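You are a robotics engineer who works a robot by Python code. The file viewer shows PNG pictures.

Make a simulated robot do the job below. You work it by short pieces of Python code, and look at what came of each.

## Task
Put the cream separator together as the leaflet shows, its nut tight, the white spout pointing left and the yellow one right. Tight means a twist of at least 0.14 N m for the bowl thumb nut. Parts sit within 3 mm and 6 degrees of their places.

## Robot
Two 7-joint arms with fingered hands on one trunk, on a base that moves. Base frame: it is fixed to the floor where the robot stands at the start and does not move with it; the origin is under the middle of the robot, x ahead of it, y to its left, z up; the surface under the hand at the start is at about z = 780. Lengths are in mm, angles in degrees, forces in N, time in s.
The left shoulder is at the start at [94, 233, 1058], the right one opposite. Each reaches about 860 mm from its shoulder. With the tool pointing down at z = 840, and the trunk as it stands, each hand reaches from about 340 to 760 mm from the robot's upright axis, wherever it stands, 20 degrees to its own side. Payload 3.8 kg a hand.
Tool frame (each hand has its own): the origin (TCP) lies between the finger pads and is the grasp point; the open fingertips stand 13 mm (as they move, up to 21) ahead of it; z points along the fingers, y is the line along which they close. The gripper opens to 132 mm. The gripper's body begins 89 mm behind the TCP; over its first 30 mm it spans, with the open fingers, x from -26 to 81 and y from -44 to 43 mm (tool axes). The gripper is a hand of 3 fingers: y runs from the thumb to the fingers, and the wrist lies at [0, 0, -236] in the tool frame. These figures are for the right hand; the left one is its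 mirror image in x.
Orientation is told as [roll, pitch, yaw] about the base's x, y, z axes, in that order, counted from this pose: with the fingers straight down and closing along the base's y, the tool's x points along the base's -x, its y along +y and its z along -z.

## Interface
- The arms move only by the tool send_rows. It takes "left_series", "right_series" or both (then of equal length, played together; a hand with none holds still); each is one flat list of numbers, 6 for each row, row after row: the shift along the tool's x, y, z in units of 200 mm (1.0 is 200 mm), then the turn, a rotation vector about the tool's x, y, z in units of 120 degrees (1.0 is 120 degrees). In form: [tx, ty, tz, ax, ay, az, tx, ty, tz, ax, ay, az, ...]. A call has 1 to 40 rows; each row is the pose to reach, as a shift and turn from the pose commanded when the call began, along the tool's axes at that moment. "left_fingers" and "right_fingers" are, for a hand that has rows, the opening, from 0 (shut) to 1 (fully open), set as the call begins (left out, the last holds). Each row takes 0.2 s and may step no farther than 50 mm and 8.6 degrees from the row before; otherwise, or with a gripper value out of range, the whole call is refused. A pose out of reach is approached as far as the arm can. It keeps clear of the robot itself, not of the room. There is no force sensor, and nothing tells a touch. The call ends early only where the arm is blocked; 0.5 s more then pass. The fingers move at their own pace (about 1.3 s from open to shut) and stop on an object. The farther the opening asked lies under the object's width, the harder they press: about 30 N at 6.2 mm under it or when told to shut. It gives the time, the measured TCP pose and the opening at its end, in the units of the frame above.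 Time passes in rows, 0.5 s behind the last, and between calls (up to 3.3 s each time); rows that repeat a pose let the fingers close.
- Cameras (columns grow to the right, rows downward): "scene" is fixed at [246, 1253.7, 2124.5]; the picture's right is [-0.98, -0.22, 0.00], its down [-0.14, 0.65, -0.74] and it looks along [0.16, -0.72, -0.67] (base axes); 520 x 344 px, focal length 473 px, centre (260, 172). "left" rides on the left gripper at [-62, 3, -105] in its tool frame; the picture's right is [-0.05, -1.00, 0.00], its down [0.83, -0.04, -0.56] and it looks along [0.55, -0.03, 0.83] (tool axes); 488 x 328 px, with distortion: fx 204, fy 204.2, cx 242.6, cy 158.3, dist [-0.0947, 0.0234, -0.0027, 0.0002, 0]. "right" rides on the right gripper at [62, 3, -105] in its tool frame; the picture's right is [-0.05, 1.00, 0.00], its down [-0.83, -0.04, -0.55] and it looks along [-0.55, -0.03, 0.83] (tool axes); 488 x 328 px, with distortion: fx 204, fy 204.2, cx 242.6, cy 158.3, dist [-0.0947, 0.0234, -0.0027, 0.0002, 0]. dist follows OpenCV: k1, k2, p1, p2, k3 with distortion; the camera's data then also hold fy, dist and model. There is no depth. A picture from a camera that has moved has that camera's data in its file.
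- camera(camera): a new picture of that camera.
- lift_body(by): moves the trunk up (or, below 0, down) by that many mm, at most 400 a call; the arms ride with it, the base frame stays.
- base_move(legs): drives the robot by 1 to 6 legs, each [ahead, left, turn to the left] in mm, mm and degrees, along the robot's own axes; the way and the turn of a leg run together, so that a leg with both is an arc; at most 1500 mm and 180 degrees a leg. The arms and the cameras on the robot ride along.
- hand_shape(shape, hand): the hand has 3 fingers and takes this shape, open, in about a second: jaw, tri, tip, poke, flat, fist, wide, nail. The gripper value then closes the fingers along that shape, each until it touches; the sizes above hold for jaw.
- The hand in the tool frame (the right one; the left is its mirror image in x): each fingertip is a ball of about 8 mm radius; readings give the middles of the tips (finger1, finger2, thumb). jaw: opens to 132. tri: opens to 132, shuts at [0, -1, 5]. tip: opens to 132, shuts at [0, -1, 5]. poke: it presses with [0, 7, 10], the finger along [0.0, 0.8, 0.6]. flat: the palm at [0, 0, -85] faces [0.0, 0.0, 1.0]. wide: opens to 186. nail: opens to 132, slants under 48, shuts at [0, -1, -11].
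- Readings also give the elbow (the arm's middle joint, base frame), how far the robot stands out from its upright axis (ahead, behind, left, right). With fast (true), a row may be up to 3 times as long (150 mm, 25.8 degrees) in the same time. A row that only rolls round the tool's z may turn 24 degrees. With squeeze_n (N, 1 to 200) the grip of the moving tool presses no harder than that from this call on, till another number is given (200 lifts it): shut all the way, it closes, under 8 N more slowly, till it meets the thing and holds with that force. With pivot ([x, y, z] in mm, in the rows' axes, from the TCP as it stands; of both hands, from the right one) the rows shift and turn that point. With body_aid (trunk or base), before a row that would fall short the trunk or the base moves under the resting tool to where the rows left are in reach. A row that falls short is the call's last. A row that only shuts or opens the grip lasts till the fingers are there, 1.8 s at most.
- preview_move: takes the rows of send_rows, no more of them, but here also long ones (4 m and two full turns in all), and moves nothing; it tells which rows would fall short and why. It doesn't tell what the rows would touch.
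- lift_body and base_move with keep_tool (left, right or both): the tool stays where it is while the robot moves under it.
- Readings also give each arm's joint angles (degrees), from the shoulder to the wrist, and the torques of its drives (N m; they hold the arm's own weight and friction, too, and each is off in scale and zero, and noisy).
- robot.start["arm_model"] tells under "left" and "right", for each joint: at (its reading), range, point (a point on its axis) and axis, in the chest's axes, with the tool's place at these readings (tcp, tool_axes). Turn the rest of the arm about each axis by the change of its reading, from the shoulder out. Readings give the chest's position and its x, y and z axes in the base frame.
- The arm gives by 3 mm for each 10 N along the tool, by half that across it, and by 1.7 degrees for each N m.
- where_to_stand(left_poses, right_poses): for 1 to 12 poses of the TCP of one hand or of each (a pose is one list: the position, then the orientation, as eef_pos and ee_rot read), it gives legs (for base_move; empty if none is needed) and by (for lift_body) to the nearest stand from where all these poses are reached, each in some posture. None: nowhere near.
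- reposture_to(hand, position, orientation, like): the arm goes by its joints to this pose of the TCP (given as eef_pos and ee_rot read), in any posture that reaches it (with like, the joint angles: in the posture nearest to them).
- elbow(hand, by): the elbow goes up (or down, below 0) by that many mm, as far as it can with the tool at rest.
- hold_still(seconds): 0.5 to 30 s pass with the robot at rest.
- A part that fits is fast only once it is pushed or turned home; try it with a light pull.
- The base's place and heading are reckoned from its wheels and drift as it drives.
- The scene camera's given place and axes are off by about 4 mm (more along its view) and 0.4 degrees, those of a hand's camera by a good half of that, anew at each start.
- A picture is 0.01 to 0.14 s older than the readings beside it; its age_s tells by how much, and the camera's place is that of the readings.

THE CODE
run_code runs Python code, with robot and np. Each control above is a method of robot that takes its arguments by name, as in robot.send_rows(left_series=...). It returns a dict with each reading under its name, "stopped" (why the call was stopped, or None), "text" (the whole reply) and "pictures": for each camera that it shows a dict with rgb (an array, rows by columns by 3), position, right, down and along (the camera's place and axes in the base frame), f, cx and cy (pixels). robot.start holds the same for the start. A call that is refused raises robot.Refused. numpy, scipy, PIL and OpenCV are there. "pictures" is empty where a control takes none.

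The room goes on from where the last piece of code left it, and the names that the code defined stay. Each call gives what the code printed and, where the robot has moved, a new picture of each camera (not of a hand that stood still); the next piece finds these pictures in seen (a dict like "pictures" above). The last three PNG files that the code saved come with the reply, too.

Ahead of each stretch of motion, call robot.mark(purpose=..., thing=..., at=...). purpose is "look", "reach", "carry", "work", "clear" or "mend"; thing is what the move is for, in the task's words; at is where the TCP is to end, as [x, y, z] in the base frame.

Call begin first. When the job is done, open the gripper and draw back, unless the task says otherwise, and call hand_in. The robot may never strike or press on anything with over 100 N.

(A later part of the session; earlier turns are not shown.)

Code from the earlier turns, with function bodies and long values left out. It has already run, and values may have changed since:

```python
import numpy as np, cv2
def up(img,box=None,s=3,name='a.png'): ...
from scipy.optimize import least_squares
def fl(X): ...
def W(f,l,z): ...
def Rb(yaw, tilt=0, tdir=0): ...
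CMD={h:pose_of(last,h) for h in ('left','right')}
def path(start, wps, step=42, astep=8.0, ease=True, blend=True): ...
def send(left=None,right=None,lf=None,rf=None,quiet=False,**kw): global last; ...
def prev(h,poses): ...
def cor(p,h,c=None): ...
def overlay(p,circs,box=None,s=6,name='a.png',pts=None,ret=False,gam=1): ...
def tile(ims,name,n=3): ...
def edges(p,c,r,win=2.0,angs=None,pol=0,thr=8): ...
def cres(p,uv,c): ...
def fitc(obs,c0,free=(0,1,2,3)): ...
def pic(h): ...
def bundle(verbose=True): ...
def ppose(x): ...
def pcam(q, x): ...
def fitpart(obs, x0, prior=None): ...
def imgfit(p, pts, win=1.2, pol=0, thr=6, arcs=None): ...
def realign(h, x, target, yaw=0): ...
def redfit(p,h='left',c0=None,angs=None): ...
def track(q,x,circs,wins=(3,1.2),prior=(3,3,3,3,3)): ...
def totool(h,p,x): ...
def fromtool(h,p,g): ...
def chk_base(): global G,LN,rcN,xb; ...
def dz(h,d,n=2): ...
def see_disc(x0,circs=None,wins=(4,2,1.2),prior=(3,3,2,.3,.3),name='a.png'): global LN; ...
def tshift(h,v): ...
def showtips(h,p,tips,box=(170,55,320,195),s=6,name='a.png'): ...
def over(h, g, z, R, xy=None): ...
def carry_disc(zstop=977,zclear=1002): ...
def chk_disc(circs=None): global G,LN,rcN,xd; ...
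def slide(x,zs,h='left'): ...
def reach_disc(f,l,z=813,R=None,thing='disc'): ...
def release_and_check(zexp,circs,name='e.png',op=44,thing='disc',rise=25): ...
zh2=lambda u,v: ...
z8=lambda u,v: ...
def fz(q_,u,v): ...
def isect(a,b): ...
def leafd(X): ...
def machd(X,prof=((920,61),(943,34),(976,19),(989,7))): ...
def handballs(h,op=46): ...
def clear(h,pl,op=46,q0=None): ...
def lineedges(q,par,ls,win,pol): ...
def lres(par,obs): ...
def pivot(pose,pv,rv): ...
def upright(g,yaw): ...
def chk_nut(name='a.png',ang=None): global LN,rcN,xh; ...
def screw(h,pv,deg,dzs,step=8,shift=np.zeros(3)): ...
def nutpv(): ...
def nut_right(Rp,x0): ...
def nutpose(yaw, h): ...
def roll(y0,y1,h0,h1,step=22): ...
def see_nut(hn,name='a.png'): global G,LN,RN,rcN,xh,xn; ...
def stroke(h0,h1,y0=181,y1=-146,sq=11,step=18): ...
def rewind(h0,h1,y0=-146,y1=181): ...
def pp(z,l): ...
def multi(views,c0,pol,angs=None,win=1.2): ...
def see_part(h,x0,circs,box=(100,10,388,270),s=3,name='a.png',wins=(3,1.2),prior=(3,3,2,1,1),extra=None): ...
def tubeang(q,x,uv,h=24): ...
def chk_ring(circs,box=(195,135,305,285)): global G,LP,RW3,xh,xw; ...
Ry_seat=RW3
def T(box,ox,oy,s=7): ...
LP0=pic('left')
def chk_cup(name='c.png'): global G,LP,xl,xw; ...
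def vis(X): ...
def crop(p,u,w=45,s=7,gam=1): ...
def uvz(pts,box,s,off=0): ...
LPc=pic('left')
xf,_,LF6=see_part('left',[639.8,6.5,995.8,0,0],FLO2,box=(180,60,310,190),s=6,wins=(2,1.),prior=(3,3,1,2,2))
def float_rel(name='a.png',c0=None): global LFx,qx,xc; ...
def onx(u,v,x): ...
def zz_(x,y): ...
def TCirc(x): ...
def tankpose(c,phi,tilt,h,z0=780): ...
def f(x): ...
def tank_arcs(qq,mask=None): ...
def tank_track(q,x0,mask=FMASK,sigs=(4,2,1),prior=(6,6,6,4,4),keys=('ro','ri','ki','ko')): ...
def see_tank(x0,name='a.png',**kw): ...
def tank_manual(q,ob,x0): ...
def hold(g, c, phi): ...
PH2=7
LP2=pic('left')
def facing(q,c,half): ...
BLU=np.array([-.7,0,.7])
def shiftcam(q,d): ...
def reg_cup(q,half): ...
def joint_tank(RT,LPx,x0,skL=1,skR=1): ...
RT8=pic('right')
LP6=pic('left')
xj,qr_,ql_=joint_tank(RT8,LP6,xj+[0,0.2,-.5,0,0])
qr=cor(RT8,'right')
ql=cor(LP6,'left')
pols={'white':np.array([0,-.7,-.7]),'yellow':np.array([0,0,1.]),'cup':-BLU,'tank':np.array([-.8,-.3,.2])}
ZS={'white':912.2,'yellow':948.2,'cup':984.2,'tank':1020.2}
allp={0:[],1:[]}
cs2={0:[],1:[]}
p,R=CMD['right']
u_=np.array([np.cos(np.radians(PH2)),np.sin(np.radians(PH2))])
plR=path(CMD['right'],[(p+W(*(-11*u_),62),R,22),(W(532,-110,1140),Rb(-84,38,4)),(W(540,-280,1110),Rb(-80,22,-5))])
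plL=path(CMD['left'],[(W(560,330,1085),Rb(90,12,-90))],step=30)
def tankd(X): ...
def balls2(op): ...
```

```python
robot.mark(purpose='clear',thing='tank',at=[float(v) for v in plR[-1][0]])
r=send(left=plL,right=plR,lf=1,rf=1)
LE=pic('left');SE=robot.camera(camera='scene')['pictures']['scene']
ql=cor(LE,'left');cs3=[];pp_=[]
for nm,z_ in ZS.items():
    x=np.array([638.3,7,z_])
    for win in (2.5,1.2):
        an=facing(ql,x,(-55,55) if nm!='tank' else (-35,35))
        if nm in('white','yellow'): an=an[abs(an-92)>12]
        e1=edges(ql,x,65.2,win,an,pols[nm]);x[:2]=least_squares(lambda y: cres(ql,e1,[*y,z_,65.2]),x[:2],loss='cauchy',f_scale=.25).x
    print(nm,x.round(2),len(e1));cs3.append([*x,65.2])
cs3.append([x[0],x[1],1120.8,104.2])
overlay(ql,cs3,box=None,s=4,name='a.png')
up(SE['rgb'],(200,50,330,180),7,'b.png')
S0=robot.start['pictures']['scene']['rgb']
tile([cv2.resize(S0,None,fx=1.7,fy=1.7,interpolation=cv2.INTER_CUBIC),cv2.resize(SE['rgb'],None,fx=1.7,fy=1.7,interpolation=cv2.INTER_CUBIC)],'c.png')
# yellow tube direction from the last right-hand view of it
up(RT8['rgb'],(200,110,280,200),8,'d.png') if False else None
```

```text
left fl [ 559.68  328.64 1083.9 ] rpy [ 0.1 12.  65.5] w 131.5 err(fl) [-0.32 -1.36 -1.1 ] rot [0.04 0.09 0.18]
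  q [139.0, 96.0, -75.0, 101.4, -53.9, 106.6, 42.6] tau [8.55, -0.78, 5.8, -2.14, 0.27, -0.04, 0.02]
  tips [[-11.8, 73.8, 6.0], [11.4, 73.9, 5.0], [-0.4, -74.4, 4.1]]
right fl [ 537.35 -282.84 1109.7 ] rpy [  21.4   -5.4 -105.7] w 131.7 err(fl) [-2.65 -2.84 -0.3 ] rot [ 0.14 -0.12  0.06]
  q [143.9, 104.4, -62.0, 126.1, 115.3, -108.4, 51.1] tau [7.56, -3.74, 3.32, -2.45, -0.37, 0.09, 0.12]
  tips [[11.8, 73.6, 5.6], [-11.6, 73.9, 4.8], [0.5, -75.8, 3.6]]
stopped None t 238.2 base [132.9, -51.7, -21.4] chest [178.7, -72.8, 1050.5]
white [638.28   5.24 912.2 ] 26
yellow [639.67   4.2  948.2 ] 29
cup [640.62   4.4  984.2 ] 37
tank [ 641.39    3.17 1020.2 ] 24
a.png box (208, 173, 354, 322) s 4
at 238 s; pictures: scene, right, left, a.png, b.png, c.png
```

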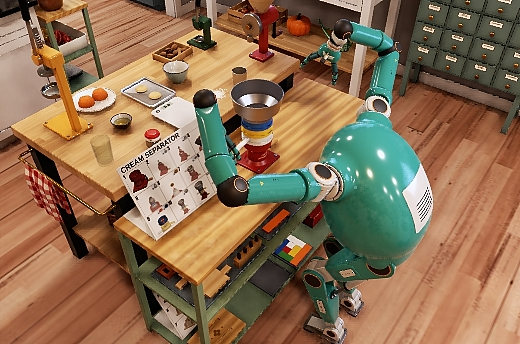

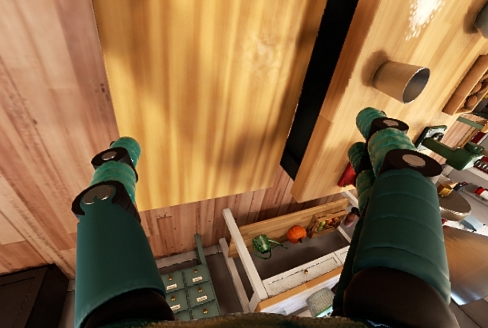

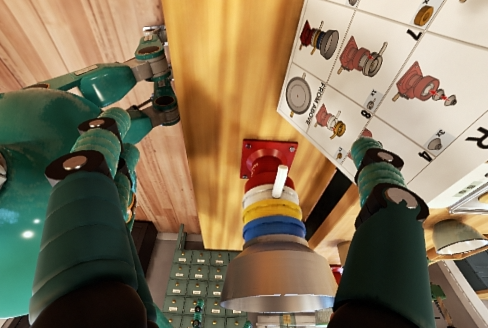

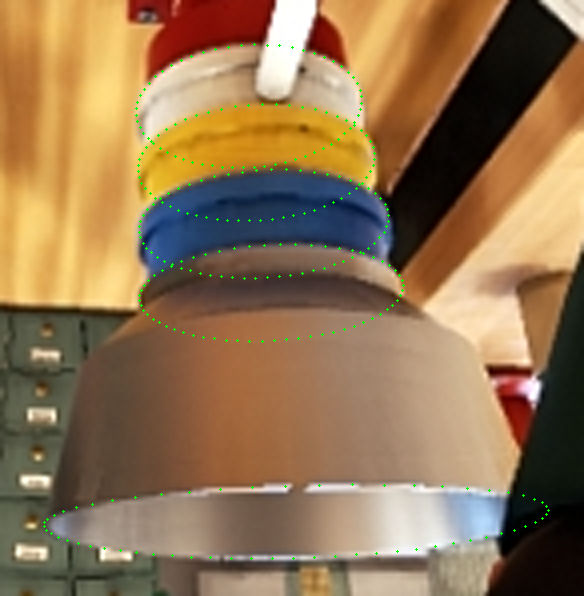

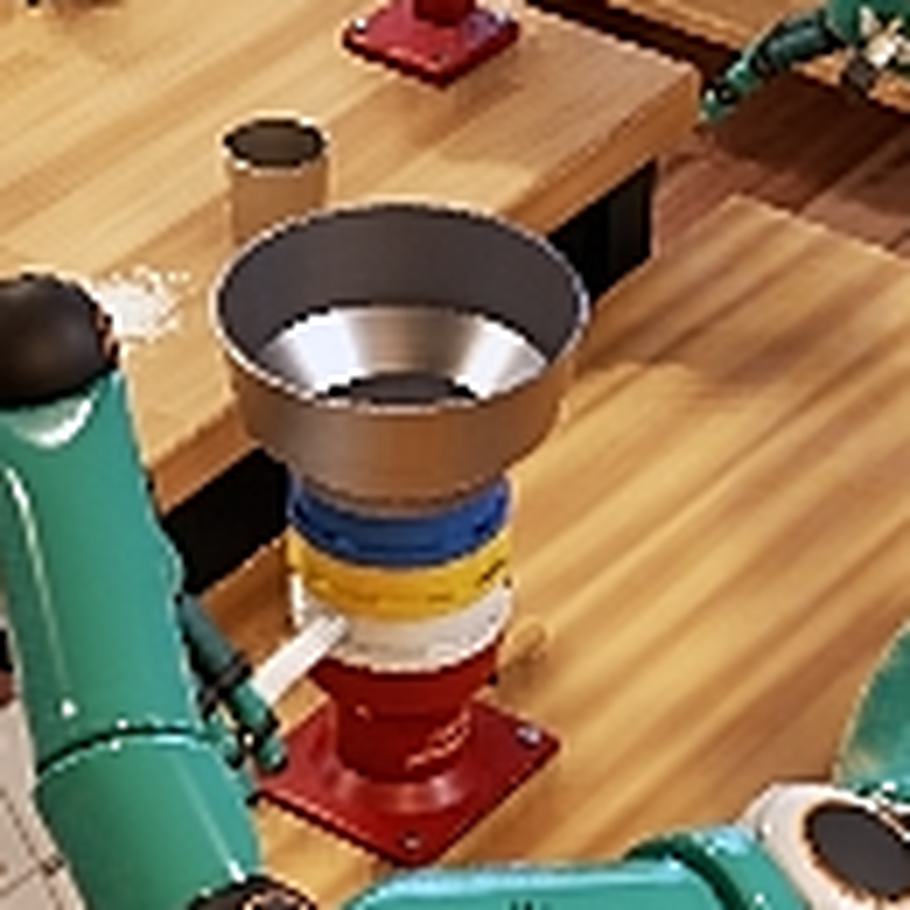

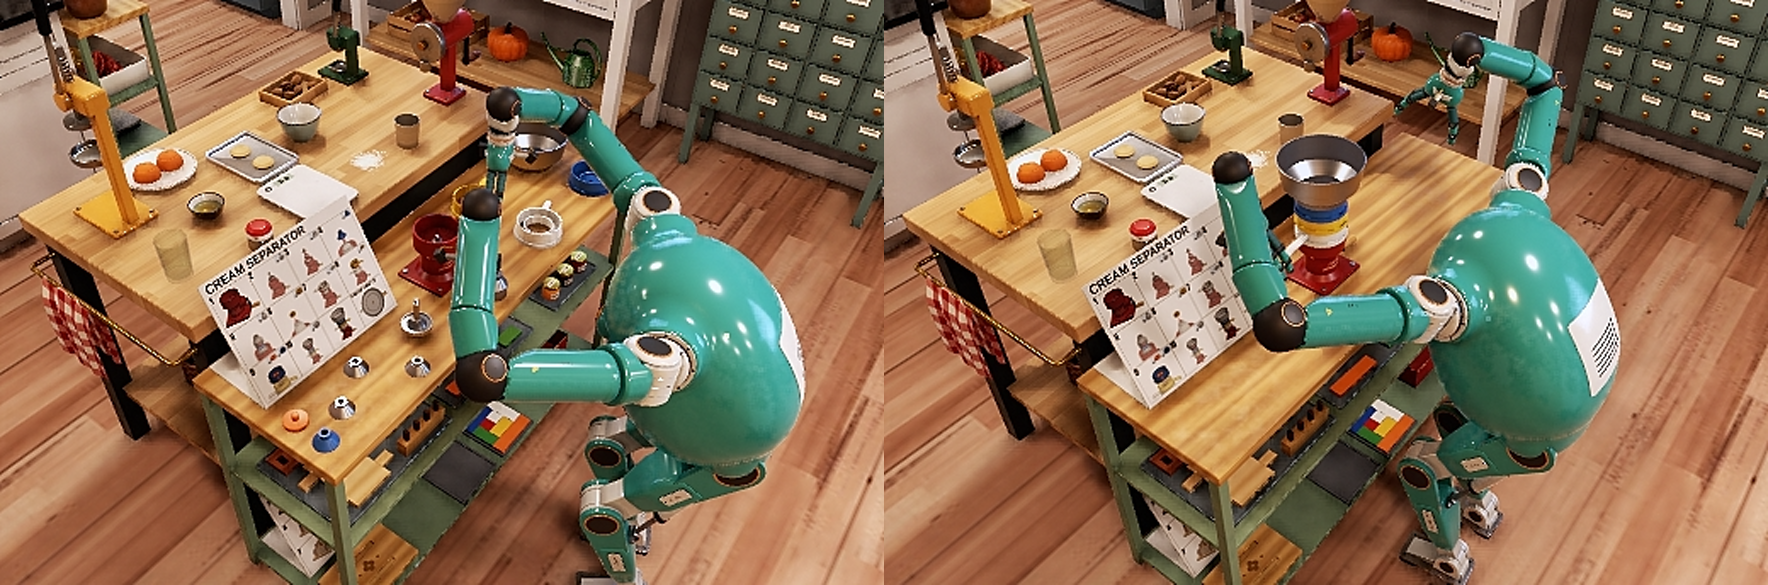

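```python
def withcam(p,ref):
    o=dict(ref);o['rgb']=p['rgb'];return cor(o,'left')
def skirt(q,nm,half=(-60,60),x0=(638.6,6.5),skip=True):
    z_=ZS[nm];x=np.array([*x0,z_])
    for win in (2.5,1.2,1.0):
        an=facing(q,x,half if nm!='tank' else (-40,40))
        if skip and nm in('white','yellow'): an=an[abs(an-90)>12]
        e1=edges(q,x,65.2,win,an,pols[nm]);x[:2]=least_squares(lambda y: cres(q,e1,[*y,z_,65.2]),x[:2],loss='cauchy',f_scale=.25).x
    return x[:2].round(2)
qa=withcam(LP0,LP0);qb=withcam(LPc,LP0)
print('pose A before cup: white',skirt(qa,'white'),'yellow',skirt(qa,'yellow'))
print('pose A after cup : white',skirt(qb,'white'),'yellow',skirt(qb,'yellow'),'cup',skirt(qb,'cup'))
# nut outline in pose A
uv=edges(qa,[638.2,6,987.5],15,1.5,np.r_[np.arange(-20,25,4.),np.arange(155,200,4.)],0,thr=4);print('nut sides',fitc([(qa,uv)],[638.2,6,987.5,15],(0,3)),len(uv))
for nm,P_ in (('before tank',LP2),('after tank',LP6)):
    q=withcam(P_,LP2);print('pose B',nm,'white',skirt(q,'white'),'yellow',skirt(q,'yellow'),'cup',skirt(q,'cup'),'tank',skirt(q,'tank') if P_ is LP6 else None)
# yellow vs nut from the right camera (from above)
qy=cor(Ry_seat,'right')
xy2,_=track(qy,[638.5,6,948.2,0,0],[(43.7,60.75,None,0),(43.7,56.85,None,0)],wins=(3,1.2),prior=(3,3,1,.2,.2))
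uv=edges(qy,[638,6,xy2[2]+39.3],6.5,3.5,None,1);c,e=fitc([(qy,uv)],[638,6,xy2[2]+39.3,6.5],(0,1,3));uv=edges(qy,c[:3],c[3],1,None,1);c,e=fitc([(qy,uv)],c,(0,1,3));print('nut hole',c,e,'yellow rel nut',xy2[:2]-c[:2])
tile([overlay(qr,[],box=(200,110,280,200),s=8,ret=True),overlay(qy,[list(c)],box=(200,60,290,150),s=8,ret=True)],'a.png')
```

```text
pose A before cup: white [637.85   5.98] yellow [638.86   5.25]
pose A after cup : white [637.96   6.46] yellow [638.84   5.91] cup [639.38   6.03]
nut sides (array([638.26,   6.  , 987.5 ,  15.38]), 0.09331259071463187) 20
pose B before tank white [636.96   7.87] yellow [637.62   7.38] cup [638.23   7.66] tank None
pose B after tank white [637.11   7.67] yellow [637.95   7.1 ] cup [638.8   7.5] tank [638.91   6.33]
part [638.37   4.5  948.32   0.24  -0.03] [(52, 0.28), (59, 0.2)]
nut hole [638.23   4.38 987.62   6.44] 0.10803984550442386 yellow rel nut [0.13 0.11]
at 238 s; pictures: a.png
```

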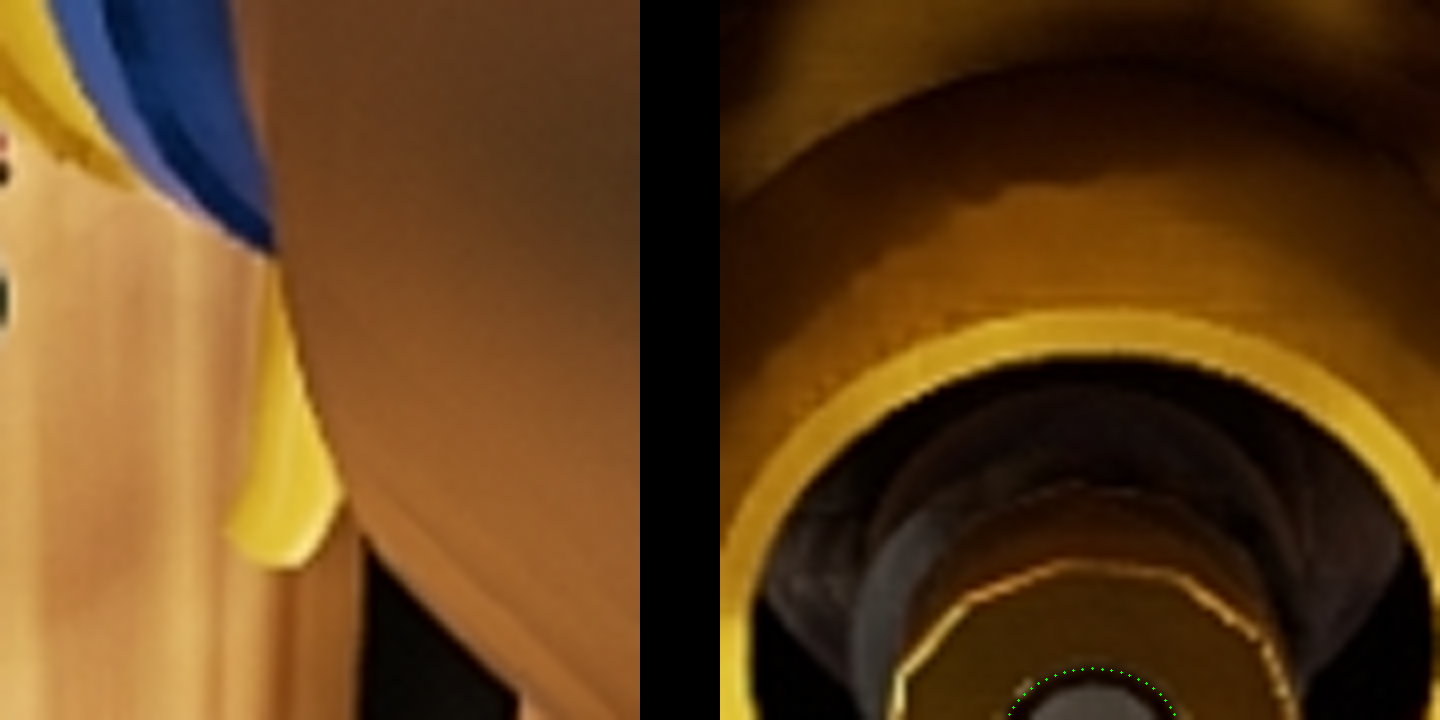

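```python
qB6=cor(LP6,'left')
print('white',tubeang(qB6,[636.8,7.7,912.2],(252.3,101),h=24),tubeang(qB6,[636.8,7.7,912.2],(253.5,91),h=14))
print('yellow (right cam, after tank)',[round(tubeang(qr,[637.8,6.0,948.2],(237.2,166),h=h_),1) for h_ in (20,24)])
print('yellow (left cam, after float)',tubeang(cor(LF6,'left'),[640,6,948.2],(219,190),h=16))
a1=overlay(qB6,[],box=(225,75,275,145),s=8,ret=True);tile([a1,overlay(cor(LF6,'left'),[],box=(195,160,245,210),s=8,ret=True)],'a.png')
```

```text
white 88.88230580859509 88.53132304971984
yellow (right cam, after tank) [-92.4, -94.5]
yellow (left cam, after float) -91.28430402392998
at 238 s; pictures: a.png
```

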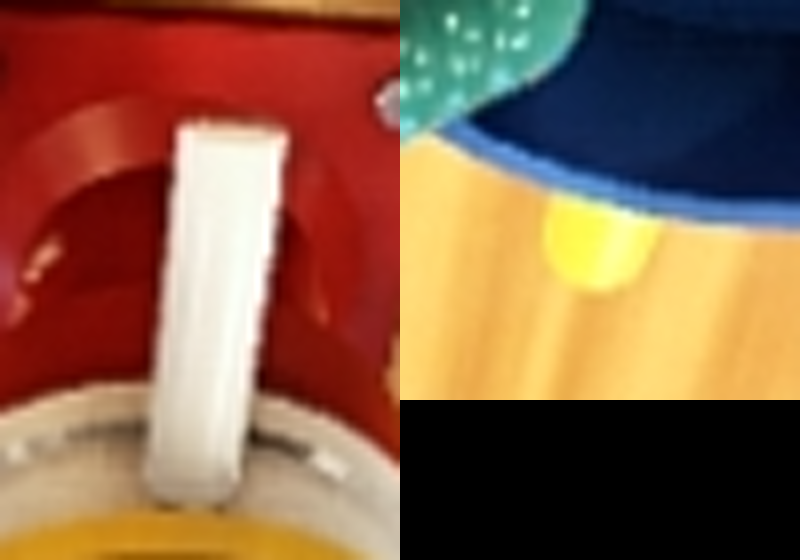

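Request:
hand_in()

```text
Handed in.
```

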